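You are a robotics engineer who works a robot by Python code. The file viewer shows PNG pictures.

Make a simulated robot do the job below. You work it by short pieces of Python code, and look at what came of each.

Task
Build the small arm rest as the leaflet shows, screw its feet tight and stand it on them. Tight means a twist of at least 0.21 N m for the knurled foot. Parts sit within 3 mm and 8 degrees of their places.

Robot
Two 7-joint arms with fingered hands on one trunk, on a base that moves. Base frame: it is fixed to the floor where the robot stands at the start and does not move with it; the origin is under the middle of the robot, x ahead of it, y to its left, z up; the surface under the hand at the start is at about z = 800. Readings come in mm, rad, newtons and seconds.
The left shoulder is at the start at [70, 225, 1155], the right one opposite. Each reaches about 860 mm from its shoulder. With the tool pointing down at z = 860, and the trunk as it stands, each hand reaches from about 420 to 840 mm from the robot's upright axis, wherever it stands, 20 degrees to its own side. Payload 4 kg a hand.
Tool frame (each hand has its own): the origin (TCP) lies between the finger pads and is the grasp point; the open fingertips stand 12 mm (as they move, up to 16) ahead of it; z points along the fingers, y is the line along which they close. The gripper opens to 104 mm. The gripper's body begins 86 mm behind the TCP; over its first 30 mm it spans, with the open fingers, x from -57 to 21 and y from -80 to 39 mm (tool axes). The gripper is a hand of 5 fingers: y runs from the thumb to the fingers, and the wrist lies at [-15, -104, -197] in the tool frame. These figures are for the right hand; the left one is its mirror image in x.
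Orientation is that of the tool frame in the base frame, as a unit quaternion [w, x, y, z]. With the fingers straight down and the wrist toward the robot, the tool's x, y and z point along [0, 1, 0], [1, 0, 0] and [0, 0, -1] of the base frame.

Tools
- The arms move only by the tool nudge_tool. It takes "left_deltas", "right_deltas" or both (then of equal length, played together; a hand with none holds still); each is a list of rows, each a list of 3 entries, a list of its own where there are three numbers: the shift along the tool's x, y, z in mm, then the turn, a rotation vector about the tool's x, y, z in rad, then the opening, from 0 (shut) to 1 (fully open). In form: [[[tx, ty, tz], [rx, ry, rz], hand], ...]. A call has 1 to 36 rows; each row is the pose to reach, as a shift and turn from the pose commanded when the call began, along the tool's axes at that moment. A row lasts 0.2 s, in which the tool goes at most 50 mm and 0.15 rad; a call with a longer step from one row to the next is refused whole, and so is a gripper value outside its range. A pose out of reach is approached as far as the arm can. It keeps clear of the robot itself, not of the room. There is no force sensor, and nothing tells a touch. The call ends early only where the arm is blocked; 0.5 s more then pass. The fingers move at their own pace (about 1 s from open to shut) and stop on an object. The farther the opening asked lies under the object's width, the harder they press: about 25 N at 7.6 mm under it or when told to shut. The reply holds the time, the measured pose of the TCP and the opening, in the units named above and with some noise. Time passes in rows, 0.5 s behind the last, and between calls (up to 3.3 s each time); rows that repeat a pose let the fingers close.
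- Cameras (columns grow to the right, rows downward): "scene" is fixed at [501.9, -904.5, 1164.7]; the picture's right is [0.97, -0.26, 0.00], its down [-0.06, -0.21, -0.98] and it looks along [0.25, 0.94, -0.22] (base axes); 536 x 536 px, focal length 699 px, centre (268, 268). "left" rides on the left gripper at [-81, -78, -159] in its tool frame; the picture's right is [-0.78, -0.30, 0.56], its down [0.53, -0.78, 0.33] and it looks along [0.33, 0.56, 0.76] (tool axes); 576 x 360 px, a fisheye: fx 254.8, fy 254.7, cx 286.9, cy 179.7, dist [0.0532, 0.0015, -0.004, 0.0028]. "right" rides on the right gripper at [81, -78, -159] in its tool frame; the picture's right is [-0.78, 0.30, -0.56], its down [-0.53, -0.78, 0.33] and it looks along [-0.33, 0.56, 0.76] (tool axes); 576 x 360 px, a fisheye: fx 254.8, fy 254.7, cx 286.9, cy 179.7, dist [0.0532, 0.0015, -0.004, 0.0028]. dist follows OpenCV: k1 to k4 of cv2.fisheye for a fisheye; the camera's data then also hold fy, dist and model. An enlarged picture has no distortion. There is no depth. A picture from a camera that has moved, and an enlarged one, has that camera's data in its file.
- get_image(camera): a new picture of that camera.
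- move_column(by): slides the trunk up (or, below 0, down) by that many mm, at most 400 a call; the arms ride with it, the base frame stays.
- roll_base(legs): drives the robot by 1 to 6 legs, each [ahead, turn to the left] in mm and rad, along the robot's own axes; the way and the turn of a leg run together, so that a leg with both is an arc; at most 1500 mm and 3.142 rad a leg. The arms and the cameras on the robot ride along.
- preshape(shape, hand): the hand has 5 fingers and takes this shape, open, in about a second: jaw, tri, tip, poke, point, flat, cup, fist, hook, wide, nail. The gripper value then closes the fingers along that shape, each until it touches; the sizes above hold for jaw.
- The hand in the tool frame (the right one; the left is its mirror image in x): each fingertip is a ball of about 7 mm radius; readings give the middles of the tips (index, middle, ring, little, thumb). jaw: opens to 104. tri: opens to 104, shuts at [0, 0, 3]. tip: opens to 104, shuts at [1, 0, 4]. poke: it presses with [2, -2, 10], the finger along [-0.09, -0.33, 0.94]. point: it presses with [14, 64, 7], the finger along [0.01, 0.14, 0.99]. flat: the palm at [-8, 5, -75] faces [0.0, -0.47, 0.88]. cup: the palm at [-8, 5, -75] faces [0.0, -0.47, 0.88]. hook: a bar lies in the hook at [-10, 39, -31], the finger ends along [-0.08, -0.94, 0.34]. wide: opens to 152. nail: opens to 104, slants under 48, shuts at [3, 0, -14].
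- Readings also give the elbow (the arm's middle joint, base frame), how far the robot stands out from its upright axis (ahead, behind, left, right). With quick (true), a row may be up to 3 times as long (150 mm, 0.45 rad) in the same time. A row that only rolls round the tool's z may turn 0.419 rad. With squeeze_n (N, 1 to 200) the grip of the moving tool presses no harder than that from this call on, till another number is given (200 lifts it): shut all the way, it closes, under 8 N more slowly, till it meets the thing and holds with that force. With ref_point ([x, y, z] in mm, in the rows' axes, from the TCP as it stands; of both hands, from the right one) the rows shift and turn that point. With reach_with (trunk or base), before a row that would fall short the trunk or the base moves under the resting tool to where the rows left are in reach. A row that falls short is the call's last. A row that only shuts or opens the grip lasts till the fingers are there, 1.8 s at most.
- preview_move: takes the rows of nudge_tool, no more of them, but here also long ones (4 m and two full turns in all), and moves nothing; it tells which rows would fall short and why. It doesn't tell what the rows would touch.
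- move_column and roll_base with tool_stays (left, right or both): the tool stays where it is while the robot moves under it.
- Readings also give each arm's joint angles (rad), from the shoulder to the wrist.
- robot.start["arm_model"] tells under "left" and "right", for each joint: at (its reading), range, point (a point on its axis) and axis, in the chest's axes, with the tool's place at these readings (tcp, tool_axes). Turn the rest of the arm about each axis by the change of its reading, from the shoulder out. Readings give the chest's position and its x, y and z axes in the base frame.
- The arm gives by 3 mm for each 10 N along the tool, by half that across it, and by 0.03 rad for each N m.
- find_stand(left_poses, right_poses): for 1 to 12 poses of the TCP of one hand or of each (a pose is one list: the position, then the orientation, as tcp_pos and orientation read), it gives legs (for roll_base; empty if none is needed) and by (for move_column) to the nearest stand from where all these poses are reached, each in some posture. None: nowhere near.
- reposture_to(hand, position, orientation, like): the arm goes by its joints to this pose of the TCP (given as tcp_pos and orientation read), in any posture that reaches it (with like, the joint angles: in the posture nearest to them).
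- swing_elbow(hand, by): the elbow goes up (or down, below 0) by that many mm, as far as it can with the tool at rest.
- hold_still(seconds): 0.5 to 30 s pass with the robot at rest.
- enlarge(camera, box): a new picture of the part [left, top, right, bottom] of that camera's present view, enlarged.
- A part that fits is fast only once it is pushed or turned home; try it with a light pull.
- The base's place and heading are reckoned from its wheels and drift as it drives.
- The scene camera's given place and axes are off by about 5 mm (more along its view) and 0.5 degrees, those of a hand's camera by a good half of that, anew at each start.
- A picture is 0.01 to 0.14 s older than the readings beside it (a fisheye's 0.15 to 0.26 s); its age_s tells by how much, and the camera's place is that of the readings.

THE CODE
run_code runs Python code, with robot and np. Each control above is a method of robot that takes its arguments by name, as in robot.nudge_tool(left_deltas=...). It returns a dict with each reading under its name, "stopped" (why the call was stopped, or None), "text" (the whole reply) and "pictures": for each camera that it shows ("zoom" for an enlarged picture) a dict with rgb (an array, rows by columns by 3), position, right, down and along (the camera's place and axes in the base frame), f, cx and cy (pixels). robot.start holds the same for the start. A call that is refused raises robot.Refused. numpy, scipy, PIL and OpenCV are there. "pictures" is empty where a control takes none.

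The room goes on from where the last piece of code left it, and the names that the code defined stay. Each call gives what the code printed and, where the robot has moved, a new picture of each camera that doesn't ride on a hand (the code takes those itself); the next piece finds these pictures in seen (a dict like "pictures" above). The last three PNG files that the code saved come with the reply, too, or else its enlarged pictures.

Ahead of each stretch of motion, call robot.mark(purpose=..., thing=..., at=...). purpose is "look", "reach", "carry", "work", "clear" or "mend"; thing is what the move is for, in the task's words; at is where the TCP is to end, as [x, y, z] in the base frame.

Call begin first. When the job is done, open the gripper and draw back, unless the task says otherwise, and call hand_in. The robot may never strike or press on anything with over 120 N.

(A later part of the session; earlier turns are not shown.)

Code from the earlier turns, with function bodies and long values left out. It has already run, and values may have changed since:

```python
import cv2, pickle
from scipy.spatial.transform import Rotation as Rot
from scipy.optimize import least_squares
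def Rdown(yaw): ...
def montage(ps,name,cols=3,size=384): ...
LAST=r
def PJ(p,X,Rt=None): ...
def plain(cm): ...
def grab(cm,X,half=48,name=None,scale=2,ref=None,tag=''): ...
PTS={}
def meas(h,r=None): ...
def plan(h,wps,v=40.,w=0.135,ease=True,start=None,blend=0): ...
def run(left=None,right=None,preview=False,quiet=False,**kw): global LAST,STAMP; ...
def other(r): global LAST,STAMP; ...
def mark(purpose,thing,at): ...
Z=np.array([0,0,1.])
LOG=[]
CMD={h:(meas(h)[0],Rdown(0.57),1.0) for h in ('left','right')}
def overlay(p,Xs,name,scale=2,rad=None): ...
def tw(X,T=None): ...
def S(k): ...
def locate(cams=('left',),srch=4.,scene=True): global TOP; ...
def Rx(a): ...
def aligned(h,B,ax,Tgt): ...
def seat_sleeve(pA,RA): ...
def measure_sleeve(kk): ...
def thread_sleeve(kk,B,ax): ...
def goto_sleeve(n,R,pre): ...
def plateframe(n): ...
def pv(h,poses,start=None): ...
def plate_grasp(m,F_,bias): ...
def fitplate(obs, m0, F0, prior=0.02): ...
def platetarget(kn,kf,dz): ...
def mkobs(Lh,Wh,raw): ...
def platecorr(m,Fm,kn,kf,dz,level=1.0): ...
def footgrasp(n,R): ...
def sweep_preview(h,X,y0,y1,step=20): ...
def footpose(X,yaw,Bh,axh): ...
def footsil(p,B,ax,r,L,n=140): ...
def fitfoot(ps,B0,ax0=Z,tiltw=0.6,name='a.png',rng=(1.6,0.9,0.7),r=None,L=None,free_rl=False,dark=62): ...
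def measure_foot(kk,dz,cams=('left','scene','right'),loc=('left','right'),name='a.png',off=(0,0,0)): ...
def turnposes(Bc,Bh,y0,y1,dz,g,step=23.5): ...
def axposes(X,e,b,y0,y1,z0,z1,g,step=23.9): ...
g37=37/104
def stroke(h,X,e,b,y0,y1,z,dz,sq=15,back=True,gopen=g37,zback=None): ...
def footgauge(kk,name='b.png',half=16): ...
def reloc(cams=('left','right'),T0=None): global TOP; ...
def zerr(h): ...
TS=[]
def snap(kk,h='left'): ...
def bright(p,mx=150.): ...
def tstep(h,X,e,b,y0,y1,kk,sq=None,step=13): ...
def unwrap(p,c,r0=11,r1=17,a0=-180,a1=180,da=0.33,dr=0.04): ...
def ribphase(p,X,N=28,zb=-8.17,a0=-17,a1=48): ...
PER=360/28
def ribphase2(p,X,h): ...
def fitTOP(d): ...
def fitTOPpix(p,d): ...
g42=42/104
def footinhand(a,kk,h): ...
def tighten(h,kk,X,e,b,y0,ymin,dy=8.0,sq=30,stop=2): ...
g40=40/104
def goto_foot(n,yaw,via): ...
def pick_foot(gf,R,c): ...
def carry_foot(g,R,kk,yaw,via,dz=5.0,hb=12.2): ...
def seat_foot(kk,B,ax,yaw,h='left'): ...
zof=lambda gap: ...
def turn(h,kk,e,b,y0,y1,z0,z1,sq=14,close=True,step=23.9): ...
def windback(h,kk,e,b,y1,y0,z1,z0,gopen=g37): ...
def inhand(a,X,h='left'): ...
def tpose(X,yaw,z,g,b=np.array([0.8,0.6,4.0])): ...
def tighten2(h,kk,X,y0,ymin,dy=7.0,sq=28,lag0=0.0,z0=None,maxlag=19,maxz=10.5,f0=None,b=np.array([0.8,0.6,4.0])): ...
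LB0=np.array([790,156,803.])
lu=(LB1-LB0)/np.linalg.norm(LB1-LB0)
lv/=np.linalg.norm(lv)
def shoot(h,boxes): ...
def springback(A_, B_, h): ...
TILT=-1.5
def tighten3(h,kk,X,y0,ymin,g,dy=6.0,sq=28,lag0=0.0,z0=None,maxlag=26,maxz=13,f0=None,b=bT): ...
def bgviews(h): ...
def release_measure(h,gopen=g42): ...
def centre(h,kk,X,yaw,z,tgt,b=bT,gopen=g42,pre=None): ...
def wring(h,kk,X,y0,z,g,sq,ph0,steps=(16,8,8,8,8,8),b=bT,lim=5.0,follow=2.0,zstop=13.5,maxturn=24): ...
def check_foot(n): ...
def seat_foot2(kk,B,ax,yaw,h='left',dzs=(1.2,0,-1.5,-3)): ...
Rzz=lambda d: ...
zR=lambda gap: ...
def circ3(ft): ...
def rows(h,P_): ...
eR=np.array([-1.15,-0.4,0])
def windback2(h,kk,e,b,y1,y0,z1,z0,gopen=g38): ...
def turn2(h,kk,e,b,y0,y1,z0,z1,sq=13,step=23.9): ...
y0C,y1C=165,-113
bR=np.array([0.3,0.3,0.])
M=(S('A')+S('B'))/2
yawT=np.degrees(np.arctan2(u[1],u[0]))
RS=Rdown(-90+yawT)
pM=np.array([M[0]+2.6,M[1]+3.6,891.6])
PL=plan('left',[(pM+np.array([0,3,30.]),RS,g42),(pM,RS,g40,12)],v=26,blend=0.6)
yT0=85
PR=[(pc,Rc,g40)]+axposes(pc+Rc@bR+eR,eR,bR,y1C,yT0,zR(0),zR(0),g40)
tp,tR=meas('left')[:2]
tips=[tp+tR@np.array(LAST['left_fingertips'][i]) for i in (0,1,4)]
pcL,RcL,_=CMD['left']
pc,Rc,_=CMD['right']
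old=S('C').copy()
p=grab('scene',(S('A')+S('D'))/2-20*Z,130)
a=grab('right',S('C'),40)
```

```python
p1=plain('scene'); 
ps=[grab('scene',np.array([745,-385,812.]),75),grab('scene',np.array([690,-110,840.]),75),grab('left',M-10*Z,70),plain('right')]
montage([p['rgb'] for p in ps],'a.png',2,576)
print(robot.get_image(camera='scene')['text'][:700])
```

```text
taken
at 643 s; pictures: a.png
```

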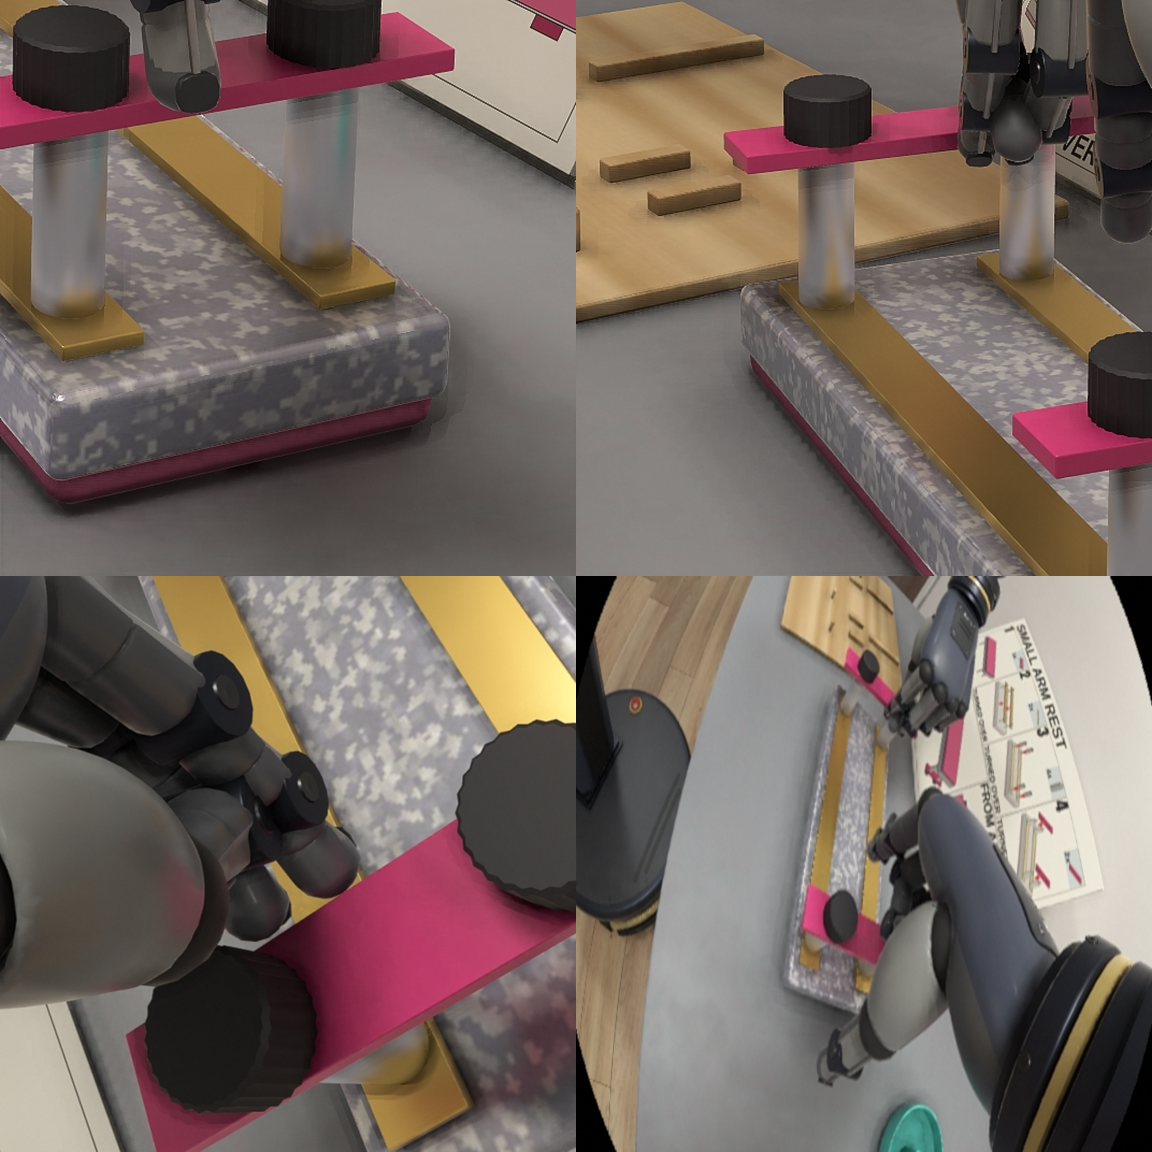

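```python
p=grab('scene',(S('A')+S('D'))/2-20*Z,130); overlay(p,[S(k)+7.4*Z for k in 'ABCD'],'a.png',2); pOV=p
print(p['rgb'].shape)
```

```text
(536, 536, 3)
at 645 s; pictures: a.png
```

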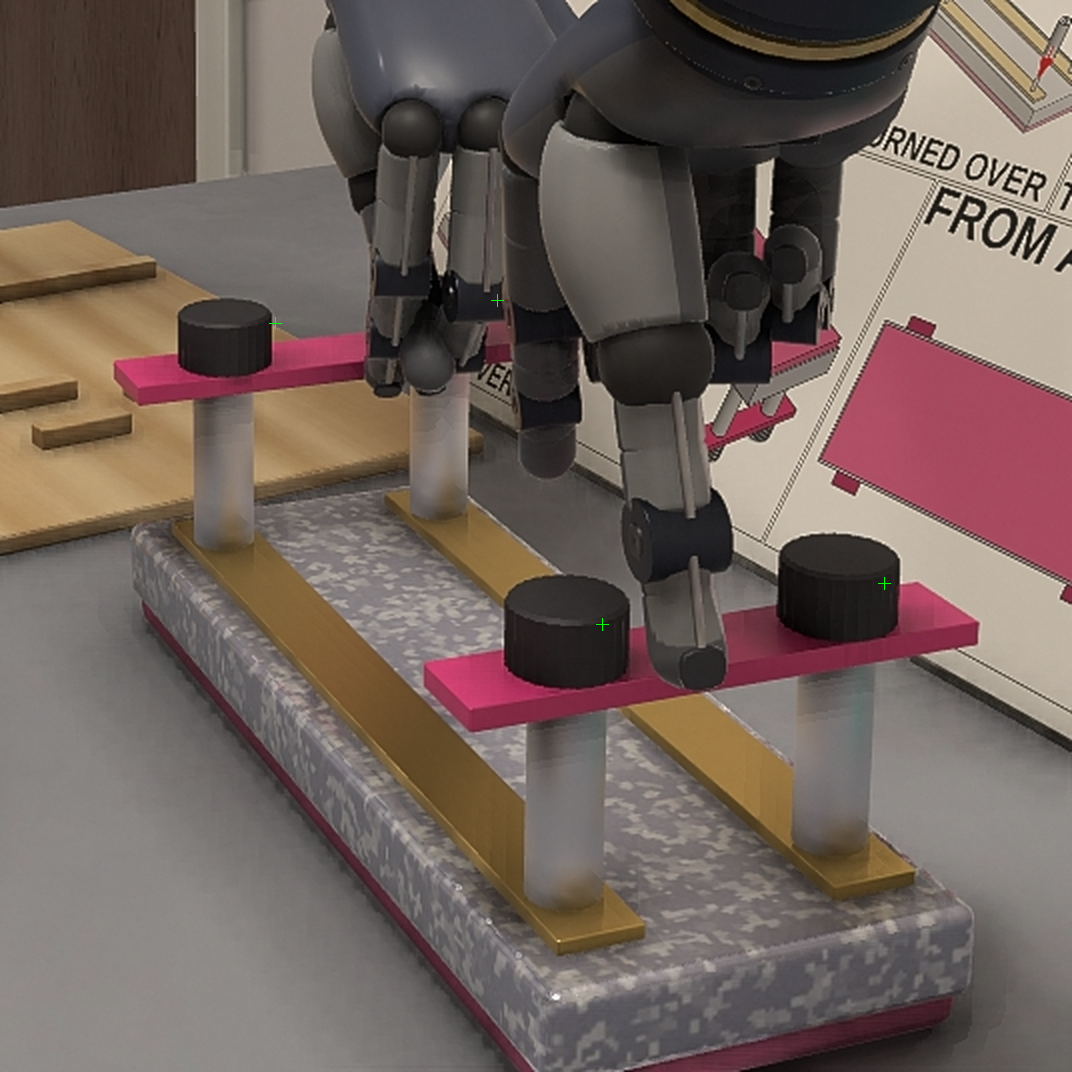

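```python
def fitTOPfeet(p,d):
    f=lambda T:np.concatenate([PJ(p,tw(PTS[k+'@top'],T*[1,1,1e-3])+7.43*Z)-np.array(uv)/2 for k,uv in d.items()])
    s=least_squares(f,np.array([10,0,250.])); print(s.fun); return s.x*[1,1,1e-3]
T0=fitTOPfeet(pOV,{'A':(224,311.5),'C':(567,597),'D':(838.5,553)}); print(T0)
reloc(('left','right'),T0)
print([np.round(S(k),1) for k in 'ABCD'])
p=grab('scene',(S('A')+S('D'))/2-20*Z,130); overlay(p,[S(k)+7.4*Z for k in 'ABCD'],'a.png',2)
```

```text
[ 0.   -0.14  0.22 -0.06 -0.23  0.21]
[ 6.32 -4.17  0.3 ]
top [  6.35  -4.75 302.78] n {'scene': 15} rms 0.21 cam []
top [  6.37  -4.7  302.65] n {'scene': 16, 'left': 35, 'right': 33} rms 0.5 cam [-0.29 -2.94 -0.42 -0.02  0.67  0.35 -0.53 -0.14  0.33  0.93  0.54  0.37]
[array([ 678.4, -105.1,  900.5]), array([747.6, -96.4, 900.5]), array([ 707.2, -332.8,  900.5]), array([ 776.4, -323.8,  900.5])]
at 661 s; pictures: a.png
```

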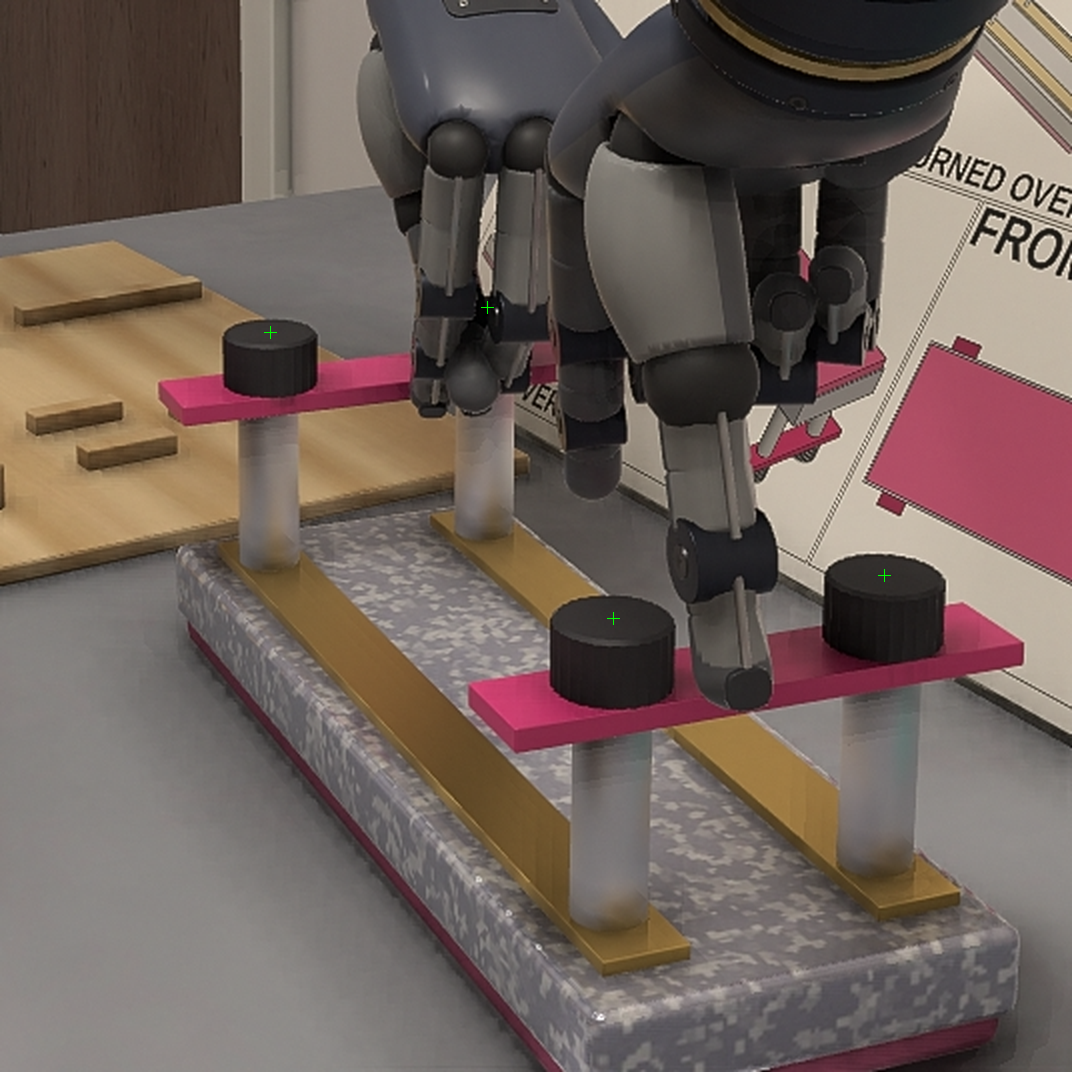

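```python
u=S('B')-S('A'); yawT=np.degrees(np.arctan2(u[1],u[0]))
pcL,RcL,_=CMD['left']; RA_=Rdown(-80)
pa=S('A')-RA_@np.array([0.3,0.3,0])+np.array([3.4,4.6,0]); pa[2]=903.6
mark('mend','knurled foot',pa)
P_=plan('left',[(pcL+np.array([0,-3,14.]),RcL,0.0,10),(pcL+np.array([-4,-2,42.]),RcL,0.4,20),(pa+np.array([14,-6,42.]),RA_,0.72,18),(pa+Z*24,RA_,0.72,14)],v=18,blend=0.6)
run(left=P_+[P_[-1]]*2)
print(LAST['left_fingertips'])
locate(('left',),srch=6)
a=grab('left',S('A')+10*Z,60); overlay(a,[S('A')+7.4*Z],'a.png',1); print(footinhand(a,'A','left'))
```

```text
left tcp [ 677.7 -102.1  927.9] err [-3.74 -1.84  0.3 ] rot err mrad [-3.98 -0.35  5.7 ] grip 74.9 elbow [481.5, 247.9, 1152.1] chest z 1234.4 t 663.7
[[-7.1, 44.6, 3.1], [8.6, 43.6, 2.8], [25.4, -7.4, -55.3], [36.0, -7.7, -62.3], [-0.1, -44.9, 3.9]]
top [  6.36  -4.72 302.65] n {'scene': 15, 'left': 24} rms 0.55 cam [ 0.27 -2.31  0.15 -0.51 -0.4   0.33]
(np.float64(3.766939346752378), np.float64(0.15816560024820311), np.float64(0.04230740497929834), array([-1.32, -0.86, 33.32]))
at 672 s; pictures: scene, a.png
```

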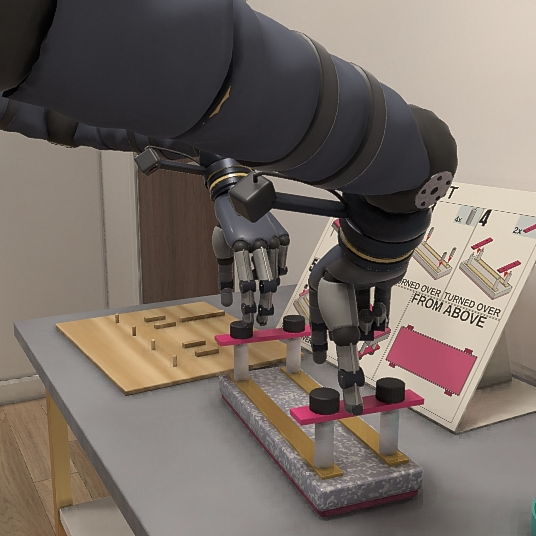

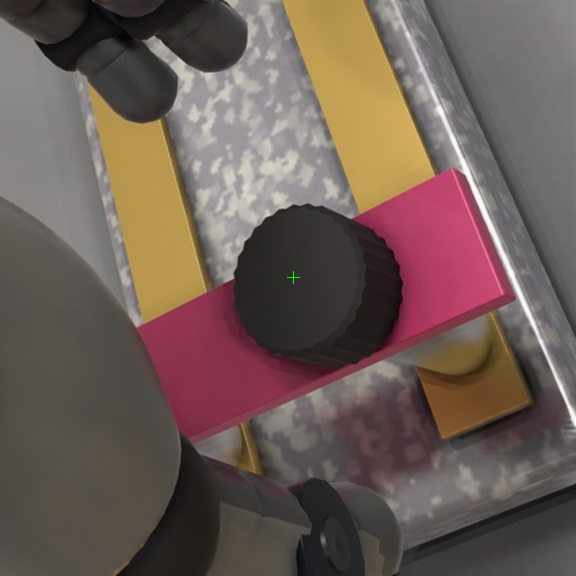

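```python
pa2=pa+np.array([-0.7,0,0])
mark('reach','knurled foot',pa2)
PL=plan('left',[(pa2,RA_,g40)],v=9,ease=False)
run(left=PL+[(pa2,RA_,g37),(pa2,RA_,0.0)],squeeze_n=12)
print(LAST['left_fingertips'],circ3(LAST['left_fingertips']))
old=S('C').copy(); locate(('left','right'),srch=5); print(S('C')-old)
print(robot.hold_still(seconds=0.5)['text'][:900])
```

```text
left tcp [ 678.8 -102.2  903. ] err [-1.94 -1.94 -0.6 ] rot err mrad [-4.16  1.64  7.69] grip 20.0 elbow [478.9, 240.8, 1142.1] chest z 1237.2 t 675.3
[[-8.9, 15.9, 3.9], [7.9, 17.6, 3.9], [25.4, -7.7, -60.6], [35.6, -7.3, -67.3], [-0.5, -16.6, 3.2]] (array([1.08, 1.14]), np.float64(17.813840160203878))
top [  6.36  -4.71 302.61] n {'scene': 15, 'left': 23, 'right': 33} rms 0.48 cam [ 0.61 -2.38 -0.39  0.42 -0.12  0.71 -0.49 -0.21  0.24  1.01  0.51  0.54]
[0.   0.01 0.  ]
time_s: 686.8
left_tcp_pos: [678.5, -102.4, 903.3]
left_orientation: [0.002, 0.996, 0.091, -0.001]
left_grip_width: 19.8
left_shape: tri
left_fingertips: [[-7.1, 16.1, 4.4], [9.1, 18.3, 3.4], [25.1, -4.3, -65.9], [37.5, -5.0, -69.8], [0.0, -18.3, 3.2]]
left_joint angles: [1.223, 0.609, -1.487, 1.566, 1.632, -0.883, -0.581]
left_elbow: [480.6, 241.5, 1143.2]
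right_tcp_pos: [709.6, -352.8, 932.4]
right_orientation: [0.0, 0.044, 0.999, 0.001]
right_grip_width: 96.5
right_shape: tip
right_fingertips: [[-0.5, 57.2, 3.0], [-9.2, -4.2, -47.1], [-25.3, -7.0, -56.4], [-35.4, -8.1, -62.1], [0.6, -59.7, 1.3]]
right_joint angles: [1.485, 0.831, -1.775, 1.417, 2.166, -0.946, -1.157]
right_elbow: [458.8, -612.4, 1215.5]
trunk travel left (down, up): [-730.0, 210.0]
robot x, y, heading: [146.7, -157.1, 0.01]
stands out: [624.0, 270.0, 467.0, 528.0]
chest position: [148.5, -158.2, 1237.2]
chest axes: [[
at 687 s; pictures: scene, 2581_zoom.png, 2582_zoom.png, 2583_zoom.png
```

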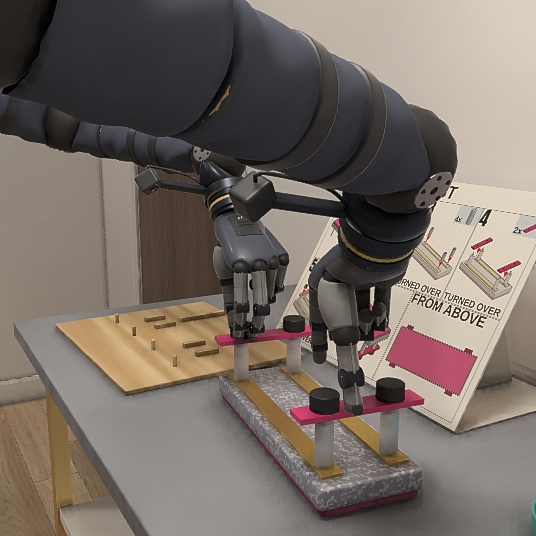

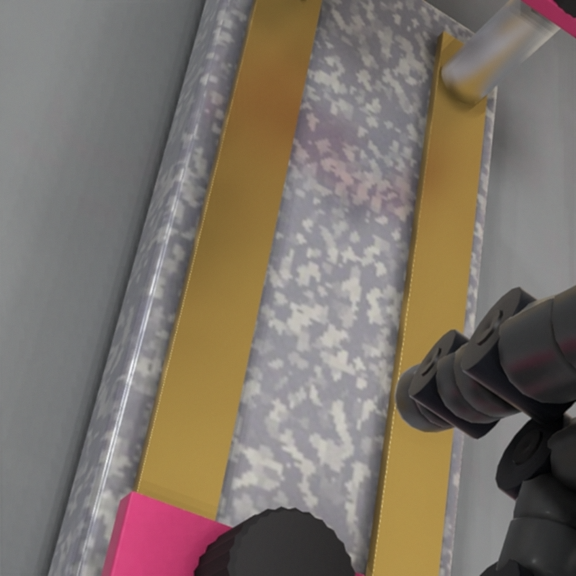

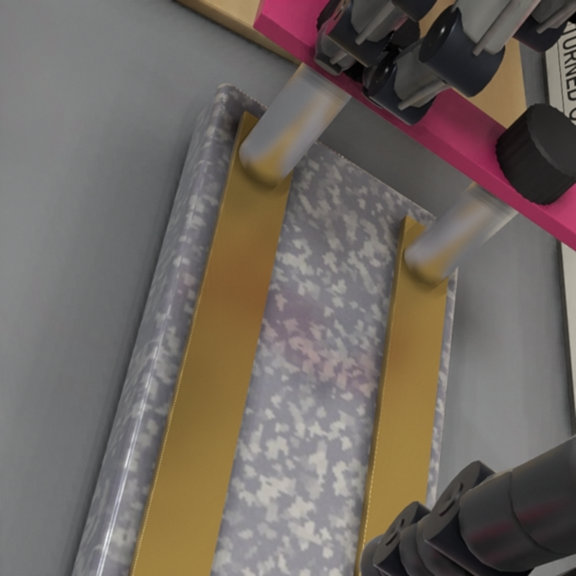

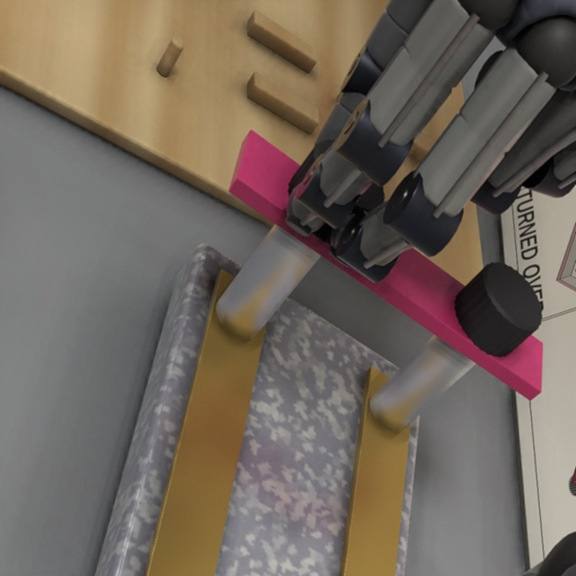

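```python
bTR=np.array([0.9,0.3,4.0]); zT=904.2; yT=140
X=S('C')-eR
pg=tpose(X,yT,zT,g42,bTR)
mark('reach','knurled foot',pg[0])
P_=plan('right',[(pg[0]+Z*22,Rdown(yT-18)@Rx(TILT),g42),(pg[0],pg[1],g42,10)],v=14,blend=0.5)
r=robot.preview_move(right_deltas=rows('right',P_+[tpose(X,y,zT,0,bTR) for y in (120,90,60,30,0)])); print(r['text'].split('\n')[0][:300])
run(right=P_+[P_[-1]]*2)
print(LAST['right_fingertips'])
a,b_=snap('C','right'); print(footinhand(a,'C','right'))
tp,tR=meas('right')[:2]; print('pose based',tR.T@(S('C')-np.array([-1.15,-0.6,0])-tp))
montage([grab('right',S('C'),45)['rgb'],grab('scene',S('C'),35)['rgb']],'a.png',2,576); print(LAST['time_s'])
```

```text
every row is in reach
right tcp [ 710.3 -331.6  904.5] err [1.09 0.34 0.3 ] rot err mrad [-1.03  2.81 -3.48] grip 43.1 elbow [527.9, -498.9, 1180.0] chest z 1235.1 t 690.5
[[-0.6, 28.9, 3.9], [-9.2, -4.2, -47.1], [-24.8, -7.0, -55.0], [-36.1, -9.0, -62.3], [0.6, -28.5, 2.7]]
(np.float64(3.4215968836097166), np.float64(0.18292813147586096), np.float64(0.01821349001992284), array([ 5.36, -2.56,  9.18]))
pose based [1.7  1.03 4.07]
690.5
at 691 s; pictures: scene, a.png
```

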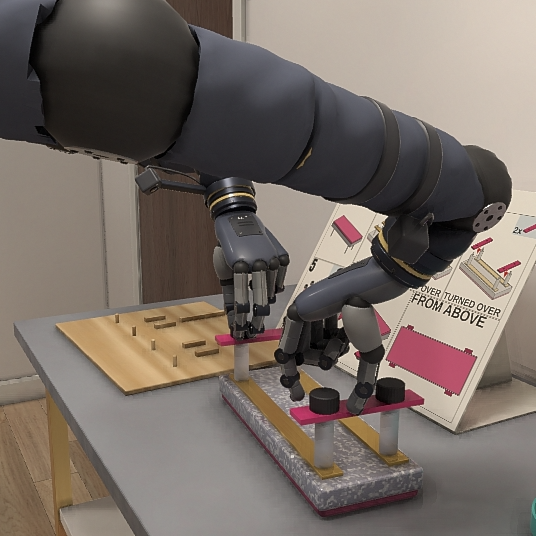

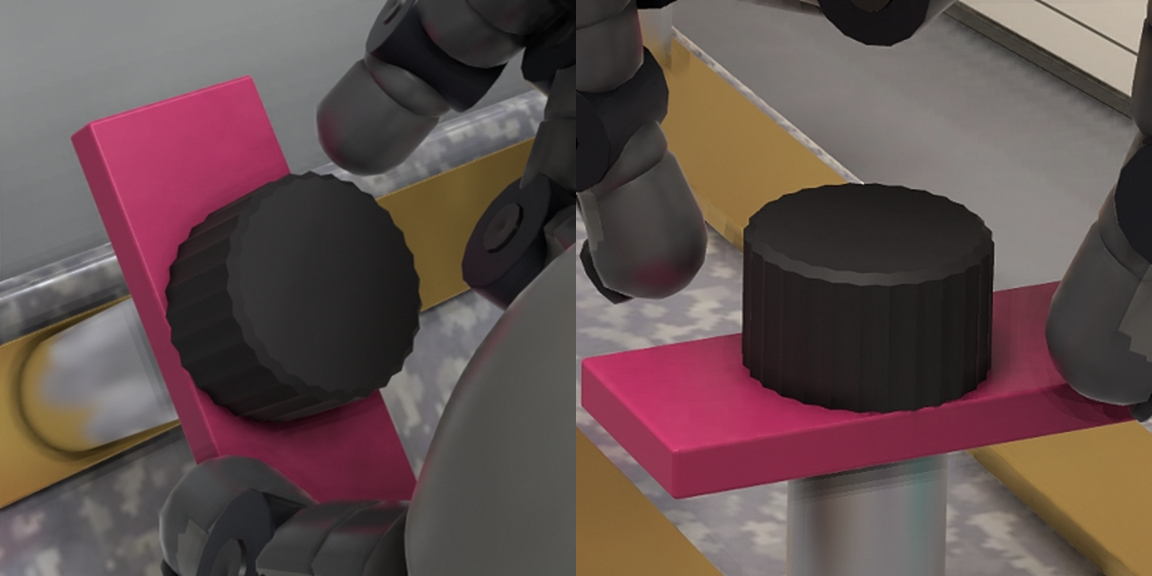

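```python
def wring2(h,kk,X,y0,z,g,sq,steps,b,lim=5.0,follow=2.0,fspan=110,zstop=12):
    pg=tpose(X,y0,z,g42,b)
    run(**{h:[pg,(pg[0],pg[1],g)]},squeeze_n=sq,quiet=True)
    a=grab(h,S(kk),32); ph0,am,rs,f0=footinhand(a,kk,h); ft=LAST[h+'_fingertips']
    print('closed: zerr %.1f'%zerr(h),np.round(f0,1),ft[0],ft[4],LAST[h+'_grip_width'],'phase %.1f'%ph0); y=y0; t0=ft[4][0]; tmin=0
    for dy in steps:
        n=int(np.ceil(dy/8.4)); P_=[]
        for i in range(n):
            yy=y-dy*(i+1)/n; P_.append(tpose(X,yy,z,g,b-np.array([follow*min(1,(y0-yy)/fspan),0,0])))
        y-=dy
        run(**{h:P_+[P_[-1]]},quiet=True)
        a,b_=snap(kk,h); ph,am,rs,f=footinhand(a,kk,h); ft=LAST[h+'_fingertips']
        lag=(dy-(ph0-ph)+2)%PER-2; ph0=ph; tmin=min(tmin,ft[4][0]-t0)
        print('yaw %.0f step %d lag %.1f zerr %.1f amp %.2f rs %.2f'%(y,dy,lag,zerr(h),am,rs),'foot',np.round(f-f0,1),ft[0],ft[4],LAST[h+'_grip_width'],np.round(meas(h)[0]-CMD[h][0],1))
        if abs(f[0]-f0[0])>lim or min(ft[0][2],ft[4][2])<-1.5 or (ft[4][0]-t0)>tmin+2.5 or LAST[h+'_grip_width']<15: print('creep'); break
        if zerr(h)>=zstop: print('enough'); break
    return y,ph0
X=X+pg[1]@np.array([0.6,0.4,0]); X[2]=900
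mark('work','knurled foot',pg[0])
y,ph=wring2('right','C',X,yT,zT,7/104,45,(24,24,24,16,16),bTR)
montage([t['rgb'] for t in TS[-1]],'a.png',2,576); print(len(bgviews('right')),LAST['left_fingertips'])
```

```text
closed: zerr -5.3 [ 4.8 -2.9  9.3] [0.3, 17.9, 4.3] [1.5, -18.2, 2.7] 22.2 phase 3.7
yaw 116 step 24 lag 4.2 zerr 0.2 amp 0.19 rs 0.01 foot [-0.2 -0.7  0.3] [1.7, 17.7, 3.7] [0.0, -18.3, 3.4] 19.8 [ 1.9  0.7 -0.3]
yaw 92 step 24 lag -1.3 zerr -0.8 amp 0.19 rs 0.01 foot [-0.4 -0.5  0.4] [-0.1, 17.0, 4.5] [0.9, -18.1, 3.3] 19.7 [ 0.4  0.1 -0.1]
yaw 68 step 24 lag 3.8 zerr -0.6 amp 0.19 rs 0.01 foot [-1.2 -0.5  0.8] [-0.1, 17.0, 4.5] [0.3, -18.0, 2.8] 20.6 [ 0.6  0.2 -0.4]
yaw 52 step 16 lag 1.4 zerr -4.9 amp 0.19 rs 0.01 foot [-1.6 -0.1  1.1] [5.6, 15.7, 3.6] [1.3, -17.9, 3.0] 22.0 [ 2.2 -0.9  0. ]
yaw 36 step 16 lag -1.8 zerr 1.8 amp 0.19 rs 0.01 foot [-2.  -2.3  0.8] [0.4, 14.2, 3.0] [-2.2, -14.8, 1.9] 16.9 [ 1.3 -0.1 -0.1]
3 [[-8.2, 13.5, 4.2], [8.3, 15.5, 3.9], [25.1, -4.3, -65.9], [36.1, -6.2, -69.7], [-1.8, -14.3, 1.3]]
at 698 s; pictures: scene, a.png
```

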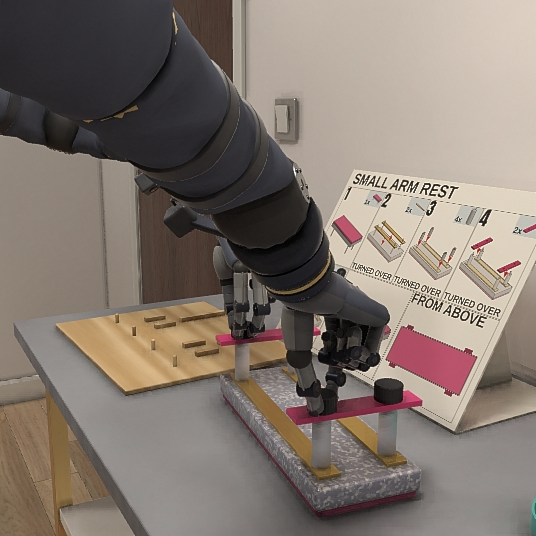

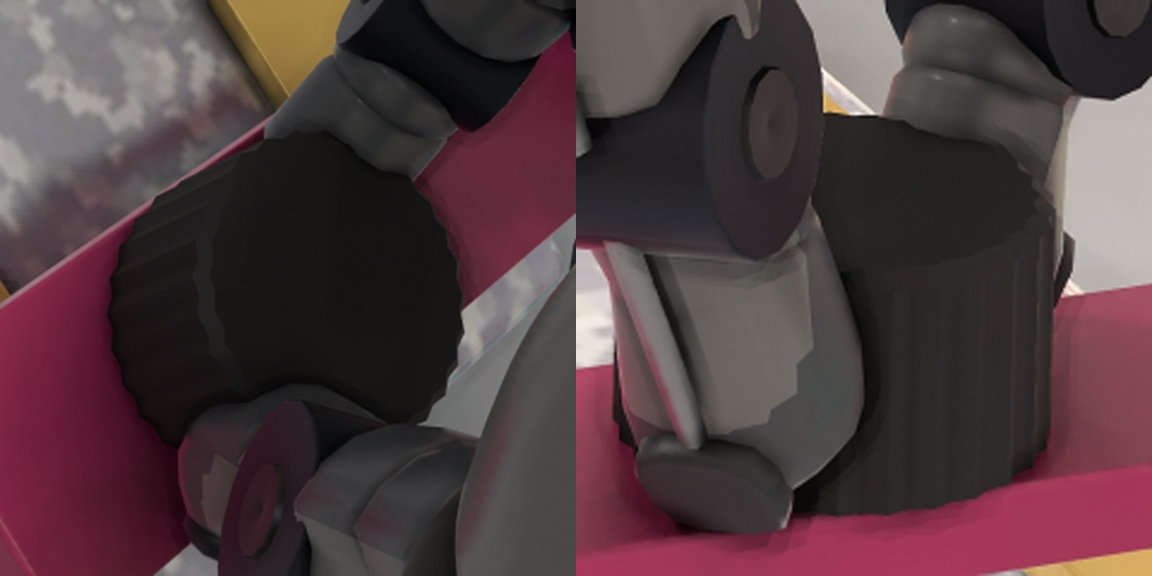

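```python
print(LAST['text'][:1000])
montage([grab('left',S('A'),40)['rgb'],grab('scene',S('A'),35)['rgb'],grab('right',S('C'),40)['rgb'],plain('right')['rgb']],'a.png',2,576)
```

```text
time_s: 698.5
left_tcp_pos: [678.9, -103.2, 905.0]
left_orientation: [0.004, 0.996, 0.089, -0.002]
left_grip_width: 15.7
left_shape: tri
left_fingertips: [[-8.2, 13.5, 4.2], [8.3, 15.5, 3.9], [25.1, -4.3, -65.9], [36.1, -6.2, -69.7], [-1.8, -14.3, 1.3]]
left_joint angles: [1.227, 0.613, -1.484, 1.569, 1.634, -0.885, -0.579]
left_elbow: [481.2, 241.5, 1143.3]
right_tcp_pos: [708.0, -332.1, 904.1]
right_orientation: [0.006, 0.453, 0.891, 0.011]
right_grip_width: 16.9
right_shape: tip
right_fingertips: [[0.4, 14.2, 3.0], [-7.4, -2.3, -60.3], [-24.4, -4.0, -66.3], [-37.2, -6.2, -71.5], [-2.2, -14.8, 1.9]]
right_joint angles: [1.616, 0.874, -2.063, 1.799, 1.087, -0.51, 0.609]
right_elbow: [447.0, -622.7, 1236.1]
right joints allow a turn about the tool's z of: [2.793, 0.0]
trunk travel left (down, up): [-730.0, 210.0]
robot x, y, heading: [146.7, -157.1, 0.01]
stands out: [610.0, 270.0, 468.0, 545.0]
chest position: [148.9, -158.9, 1235.2]
chest axes: [[1.0, 0.0092, -0.0001], [-0.0092, 1.0,
at 698 s; pictures: a.png
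```

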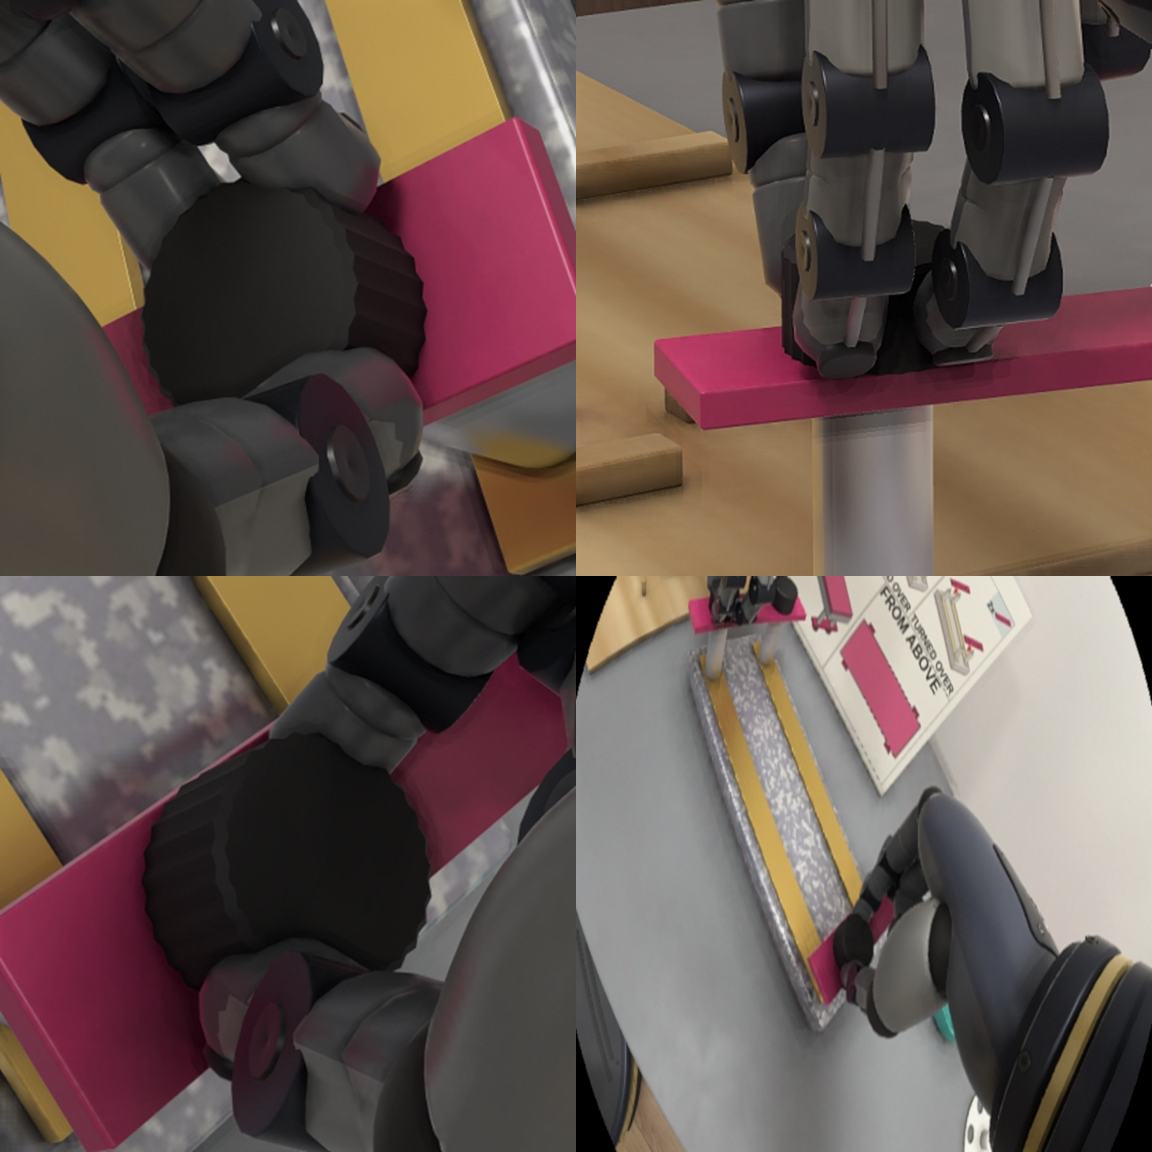

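```python
import dis
print(str(LOG[-1])[:600])
dis.dis(run)
```

```text
LOAD_ATTR               18 (nudge_tool)
                PUSH_NULL
                LOAD_CONST              14 (())
                BUILD_MAP                0
                LOAD_FAST                7 (H)
                LOAD_ATTR                5 (items + NULL|self)
                CALL                     0
                GET_ITER
                LOAD_FAST_AND_CLEAR      5 (h)
                LOAD_FAST_AND_CLEAR      6 (p)
                SWAP                     3
       L17:     BUILD_MAP                0
                SWAP                     2
                GET_ITER
       L18:     FOR_ITER                25 (to L19)
                UNPACK_SEQUENCE          2
                STORE_FAST_STORE_FAST   86 (h, p)
                LOAD_FAST                5 (h)
                LOAD_CONST               4 ('_deltas')
                BINARY_OP                0 (+)
                LOAD_GLOBAL             13 (rows + NULL)
                LOAD_FAST_LOAD_FAST     86 (h, p)
                LOAD_FAST_LOAD_FAST    170 (i, i)
                LOAD_CONST               5 (36)
                BINARY_OP                0 (+)
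                BINARY_SLICE
                CALL                     2
                MAP_ADD                  2
                JUMP_BACKWARD           27 (to L18)
       L19:     END_FOR
                POP_TOP
       L20:     SWAP                     3
                STORE_FAST               6 (p)
                STORE_FAST               5 (h)
                DICT_MERGE               1
                LOAD_FAST                4 (kw)
                DICT_MERGE               1
                CALL_FUNCTION_EX         1
                STORE_FAST_LOAD_FAST   153 (r, r)
                STORE_GLOBAL            10 (LAST)
                LOAD_GLOBAL             22 (STAMP)
                LOAD_CONST               9 (1)
                BINARY_OP               13 (+=)
                STORE_GLOBAL            11 (STAMP)

  42            LOAD_FAST                7 (H)
                LOAD_ATTR                5 (items + NULL|self)
                CALL                     0
                GET_ITER
       L21:     FOR_ITER                22 (to L22)
                UNPACK_SEQUENCE          2
                STORE_FAST_STORE_FAST   86 (h, p)
                LOAD_FAST_LOAD_FAST    106 (p, i)
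                LOAD_FAST               10 (i)
                LOAD_CONST               5 (36)
                BINARY_OP                0 (+)
                BINARY_SLICE
                LOAD_CONST              10 (-1)
                BINARY_SUBSCR
                LOAD_GLOBAL             24 (CMD)
                LOAD_FAST                5 (h)
                STORE_SUBSCR
                JUMP_BACKWARD           24 (to L21)
       L22:     END_FOR
                POP_TOP

  43            LOAD_GLOBAL             26 (LOG)
                LOAD_ATTR               29 (append + NULL|self)
                LOAD_GLOBAL             22 (STAMP)
                LOAD_GLOBAL             24 (CMD)
                GET_ITER
                LOAD_FAST_AND_CLEAR      5 (h)
                SWAP                     2
       L23:     BUILD_MAP                0
                SWAP                     2
                GET_ITER
       L24:     FOR_ITER                12 (to L25)
                STORE_FAST_LOAD_FAST    85 (h, h)
                LOAD_GLOBAL             24 (CMD)
                LOAD_FAST                5 (h)
                BINARY_SUBSCR
                MAP_ADD                  2
                JUMP_BACKWARD           14 (to L24)
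       L25:     END_FOR
                POP_TOP
       L26:     SWAP                     2
                STORE_FAST               5 (h)
                LOAD_FAST                9 (r)
                BUILD_TUPLE              3
                CALL                     1
                POP_TOP

  44            LOAD_FAST                9 (r)
                LOAD_CONST              11 ('stopped')
                BINARY_SUBSCR
                TO_BOOL
                POP_JUMP_IF_TRUE        11 (to L27)
                LOAD_CONST              12 ('short')
                LOAD_FAST                9 (r)
                LOAD_CONST               7 ('text')
                BINARY_SUBSCR
                CONTAINS_OP              0
                POP_JUMP_IF_TRUE         2 (to L27)
                JUMP_BACKWARD          209 (to L16)

  45   L27:     LOAD_GLOBAL             15 (print + NULL)
                LOAD_CONST              13 ('!!')
                LOAD_FAST                9 (r)
                LOAD_CONST              11 ('stopped')
                BINARY_SUBSCR
                LOAD_FAST                9 (r)
                LOAD_CONST               7 ('text')
                BINARY_SUBSCR
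                CALL                     3
                POP_TOP
                LOAD_GLOBAL             31 (RuntimeError + NULL)
                LOAD_CONST              11 ('stopped')
                CALL                     1
                RAISE_VARARGS            1

  40   L28:     END_FOR
                POP_TOP

  46            LOAD_FAST                3 (quiet)
                TO_BOOL
                POP_JUMP_IF_TRUE        20 (to L31)

  47            LOAD_FAST                7 (H)
                GET_ITER
       L29:     FOR_ITER                14 (to L30)
                STORE_FAST               5 (h)
                LOAD_GLOBAL             33 (status + NULL)
                LOAD_FAST                5 (h)
                CALL                     1
                POP_TOP
                JUMP_BACKWARD           16 (to L29)
       L30:     END_FOR
                POP_TOP

  48   L31:     LOAD_FAST_CHECK          9 (r)
                RETURN_VALUE

  --   L32:     SWAP                     2
                POP_TOP

  36            SWAP                     3
                STORE_FAST               6 (p)
                STORE_FAST               5 (h)
                RERAISE                  0

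  --   L33:     SWAP                     2
                POP_TOP

  37            SWAP                     3
                STORE_FAST               6 (p)
                STORE_FAST               5 (h)
                RERAISE                  0

  --   L34:     SWAP                     2
                POP_TOP

  39            SWAP                     3
                STORE_FAST               6 (p)
                STORE_FAST               5 (h)
                RERAISE                  0

  --   L35:     SWAP                     2
                POP_TOP

  41            SWAP                     3
                STORE_FAST               6 (p)
                STORE_FAST               5 (h)
                RERAISE                  0

  --   L36:     SWAP                     2
                POP_TOP

  43            SWAP                     2
                STORE_FAST               5 (h)
                RERAISE                  0
ExceptionTable:
  L1 to L3 -> L32 [3]
  L4 to L6 -> L32 [3]
  L7 to L10 -> L33 [3]
  L11 to L14 -> L34 [7]
  L17 to L20 -> L35 [8]
  L23 to L26 -> L36 [6]

Disassembly of <code object <genexpr> at 0x7f38b5323530, file "<string>", line 37>:
  37           RETURN_GENERATOR
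               POP_TOP
       L1:     RESUME                   0
               LOAD_FAST                0 (.0)
               GET_ITER
       L2:     FOR_ITER                16 (to L3)
               STORE_FAST               1 (p)
               LOAD_GLOBAL              1 (len + NULL)
               LOAD_FAST                1 (p)
               CALL                     1
               YIELD_VALUE              0
               RESUME                   5
               POP_TOP
               JUMP_BACKWARD           18 (to L2)
       L3:     END_FOR
               POP_TOP
               RETURN_CONST             0 (None)

  --   L4:     CALL_INTRINSIC_1         3 (INTRINSIC_STOPITERATION_ERROR)
               RERAISE                  1
ExceptionTable:
  L1 to L4 -> L4 [0] lasti
at 698 s; pictures: none, as the robot has not moved
```

```python
def bgviews(h):
    ref=plain(h); out=[]
    for s_,t_ in [(40,130),(110,150),(200,150),(290,150),(370,150),(60,230),(160,240),(260,240),(360,240),(380,30),(260,30),(150,290),(330,90),(400,120),(330,200),(200,60)]:
        X=LB0+lu*s_+lv*t_; u,v=PJ(ref,X)
        if 30<u<546 and 25<v<335:
            w=ref['rgb'][int(v)-20:int(v)+20,int(u)-20:int(u)+20]
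            if np.median(w.mean(2))>115: out.append([int(u)-24,int(v)-24,int(u)+24,int(v)+24])
    return out
def release_measure2(h,gopen=g42,**oth):
    bx_=bgviews(h); A_=shoot(h,bx_); zA=zerr(h); pc,Rc,g=CMD[h]
    run(**{h:[(pc,Rc,gopen)]*3},**oth,quiet=True)
    B_=shoot(h,bx_); print(len(bx_),'reading before/after %.1f %.1f'%(zA,zerr(h)))
    x=springback(A_,B_,h); off=np.array(A_[0]['position'])-meas(h)[0]
    print('tcp shift',np.round(x[:3]-np.cross(x[3:]*1e-3,off),2),'torque %.2f'%(-x[5]*1e-3/0.03)); return x
pcL,RcL,_=CMD['left']
x=release_measure2('right',44/104,left=[(pcL,RcL,19/104)]*3)
print(LAST['left_fingertips'],LAST['left_grip_width'],LAST['right_fingertips'])
old=S('C').copy(); locate(('left','right'),srch=6); print(S('C')-old)
a,b_=snap('C','right'); print(footinhand(a,'C','right'),ph)
```

```text
5 reading before/after 1.8 -0.0
n 152 cam shift [ 0.74 -0.15  0.07] rot mrad [ 0.9  1.1 -3.8] sd [0.08 0.12 0.1 ] res 0.015
tcp shift [ 0.5  -0.45 -0.08] torque 0.13
[[-9.4, 13.6, 4.5], [9.2, 17.1, 4.8], [25.1, -4.3, -65.9], [36.1, -6.2, -69.7], [-1.1, -16.6, 3.4]] 18.2 [[-0.5, 28.9, 4.4], [-8.8, -4.1, -47.0], [-24.5, -7.0, -56.2], [-35.8, -7.7, -62.3], [0.4, -30.8, 2.0]]
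top [  5.78  -5.1  286.61] n {'scene': 11, 'left': 26, 'right': 30} rms 0.65 cam [ 0.11 -3.32 -0.53 -0.32  0.3  -1.06 -0.08 -1.29  0.21  0.15 -0.07 -1.37]
[-2.47 -0.06  0.  ]
(np.float64(6.249736840648979), np.float64(0.1919280382226988), np.float64(0.014056249836898016), array([ 3.71, -5.29,  9.35])) 8.930470347386446
at 701 s; pictures: scene, 2662_zoom.png, 2664_zoom.png, 2666_zoom.png
```

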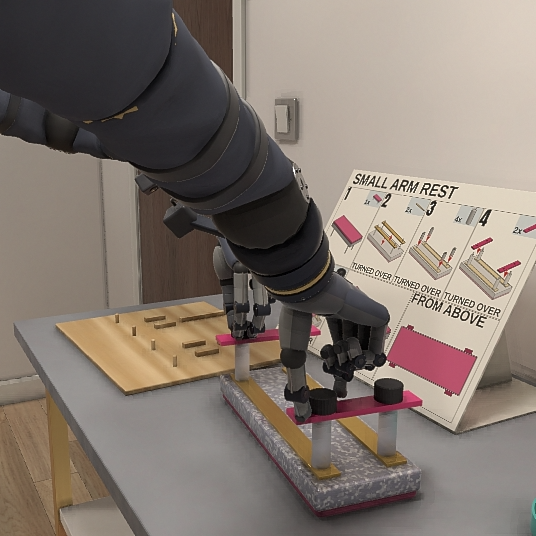

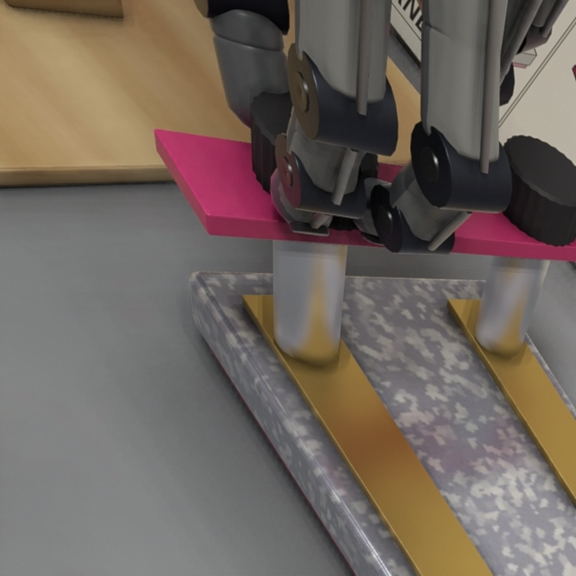

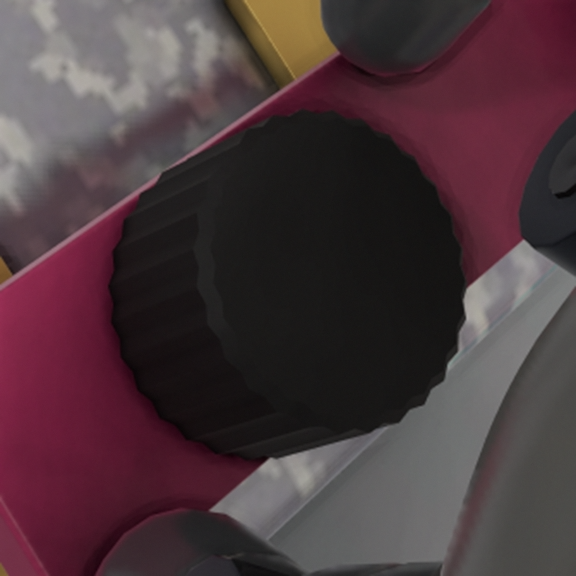

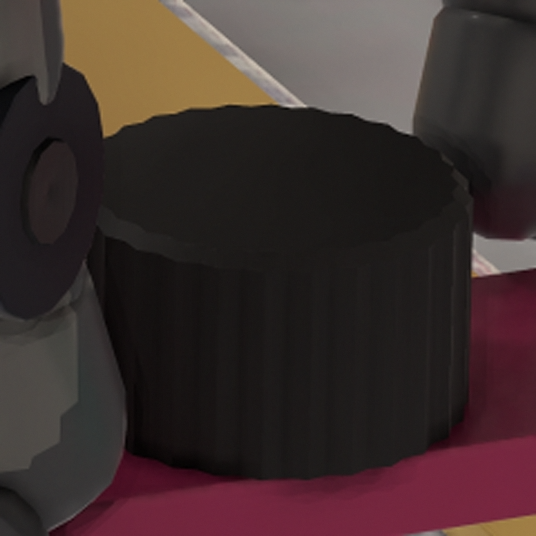

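```python
def rollback(h,ang,g):
    pc,Rc,_=CMD[h]; n=int(np.ceil(ang/23.9))
    return [(pc,Rc@Rot.from_euler('z',-ang*(i+1)/n,degrees=True).as_matrix(),g) for i in range(n)]
tgtR=(4.7,-3.0)
X=S('C')-eR
X,ph=centre('right','C',X,yT,zT,tgtR,b=bTR,gopen=g42,pre=rollback('right',yT-36-4,44/104))
print(X-S('C'))
y,ph=wring2('right','C',X,yT,zT,7/104,45,(24,16,16,8,8,8,8,8),bTR,fspan=60,zstop=9)
montage([t['rgb'] for t in TS[-1]],'a.png',2,576); print(len(bgviews('right')),LAST['left_fingertips'])
```

```text
open: foot in hand [ 4.5 -4.7 10.1] phase 6.2
[ 2.27 -0.35  0.  ]
closed: zerr -3.5 [ 4.7 -3.5  9.8] [0.9, 18.0, 3.4] [-0.3, -17.1, 2.0] 20.1 phase 7.2
yaw 116 step 24 lag 6.5 zerr 6.2 amp 0.19 rs 0.02 foot [-1.7 -1.4 -1.1] [2.1, 14.4, 2.5] [-4.0, -16.1, 2.8] 18.4 [-0.4  0.6  0. ]
yaw 100 step 16 lag 2.6 zerr 5.7 amp 0.19 rs 0.01 foot [ 0.4 -0.6 -0.6] [1.3, 14.6, 4.5] [1.4, -14.2, 2.3] 17.7 [-0.3  0.5  0.1]
creep
9 [[-7.9, 16.4, 4.5], [7.2, 18.1, 4.3], [24.2, -4.1, -65.2], [37.0, -6.2, -68.7], [-1.5, -17.2, 2.9]]
at 707 s; pictures: scene, a.png
```

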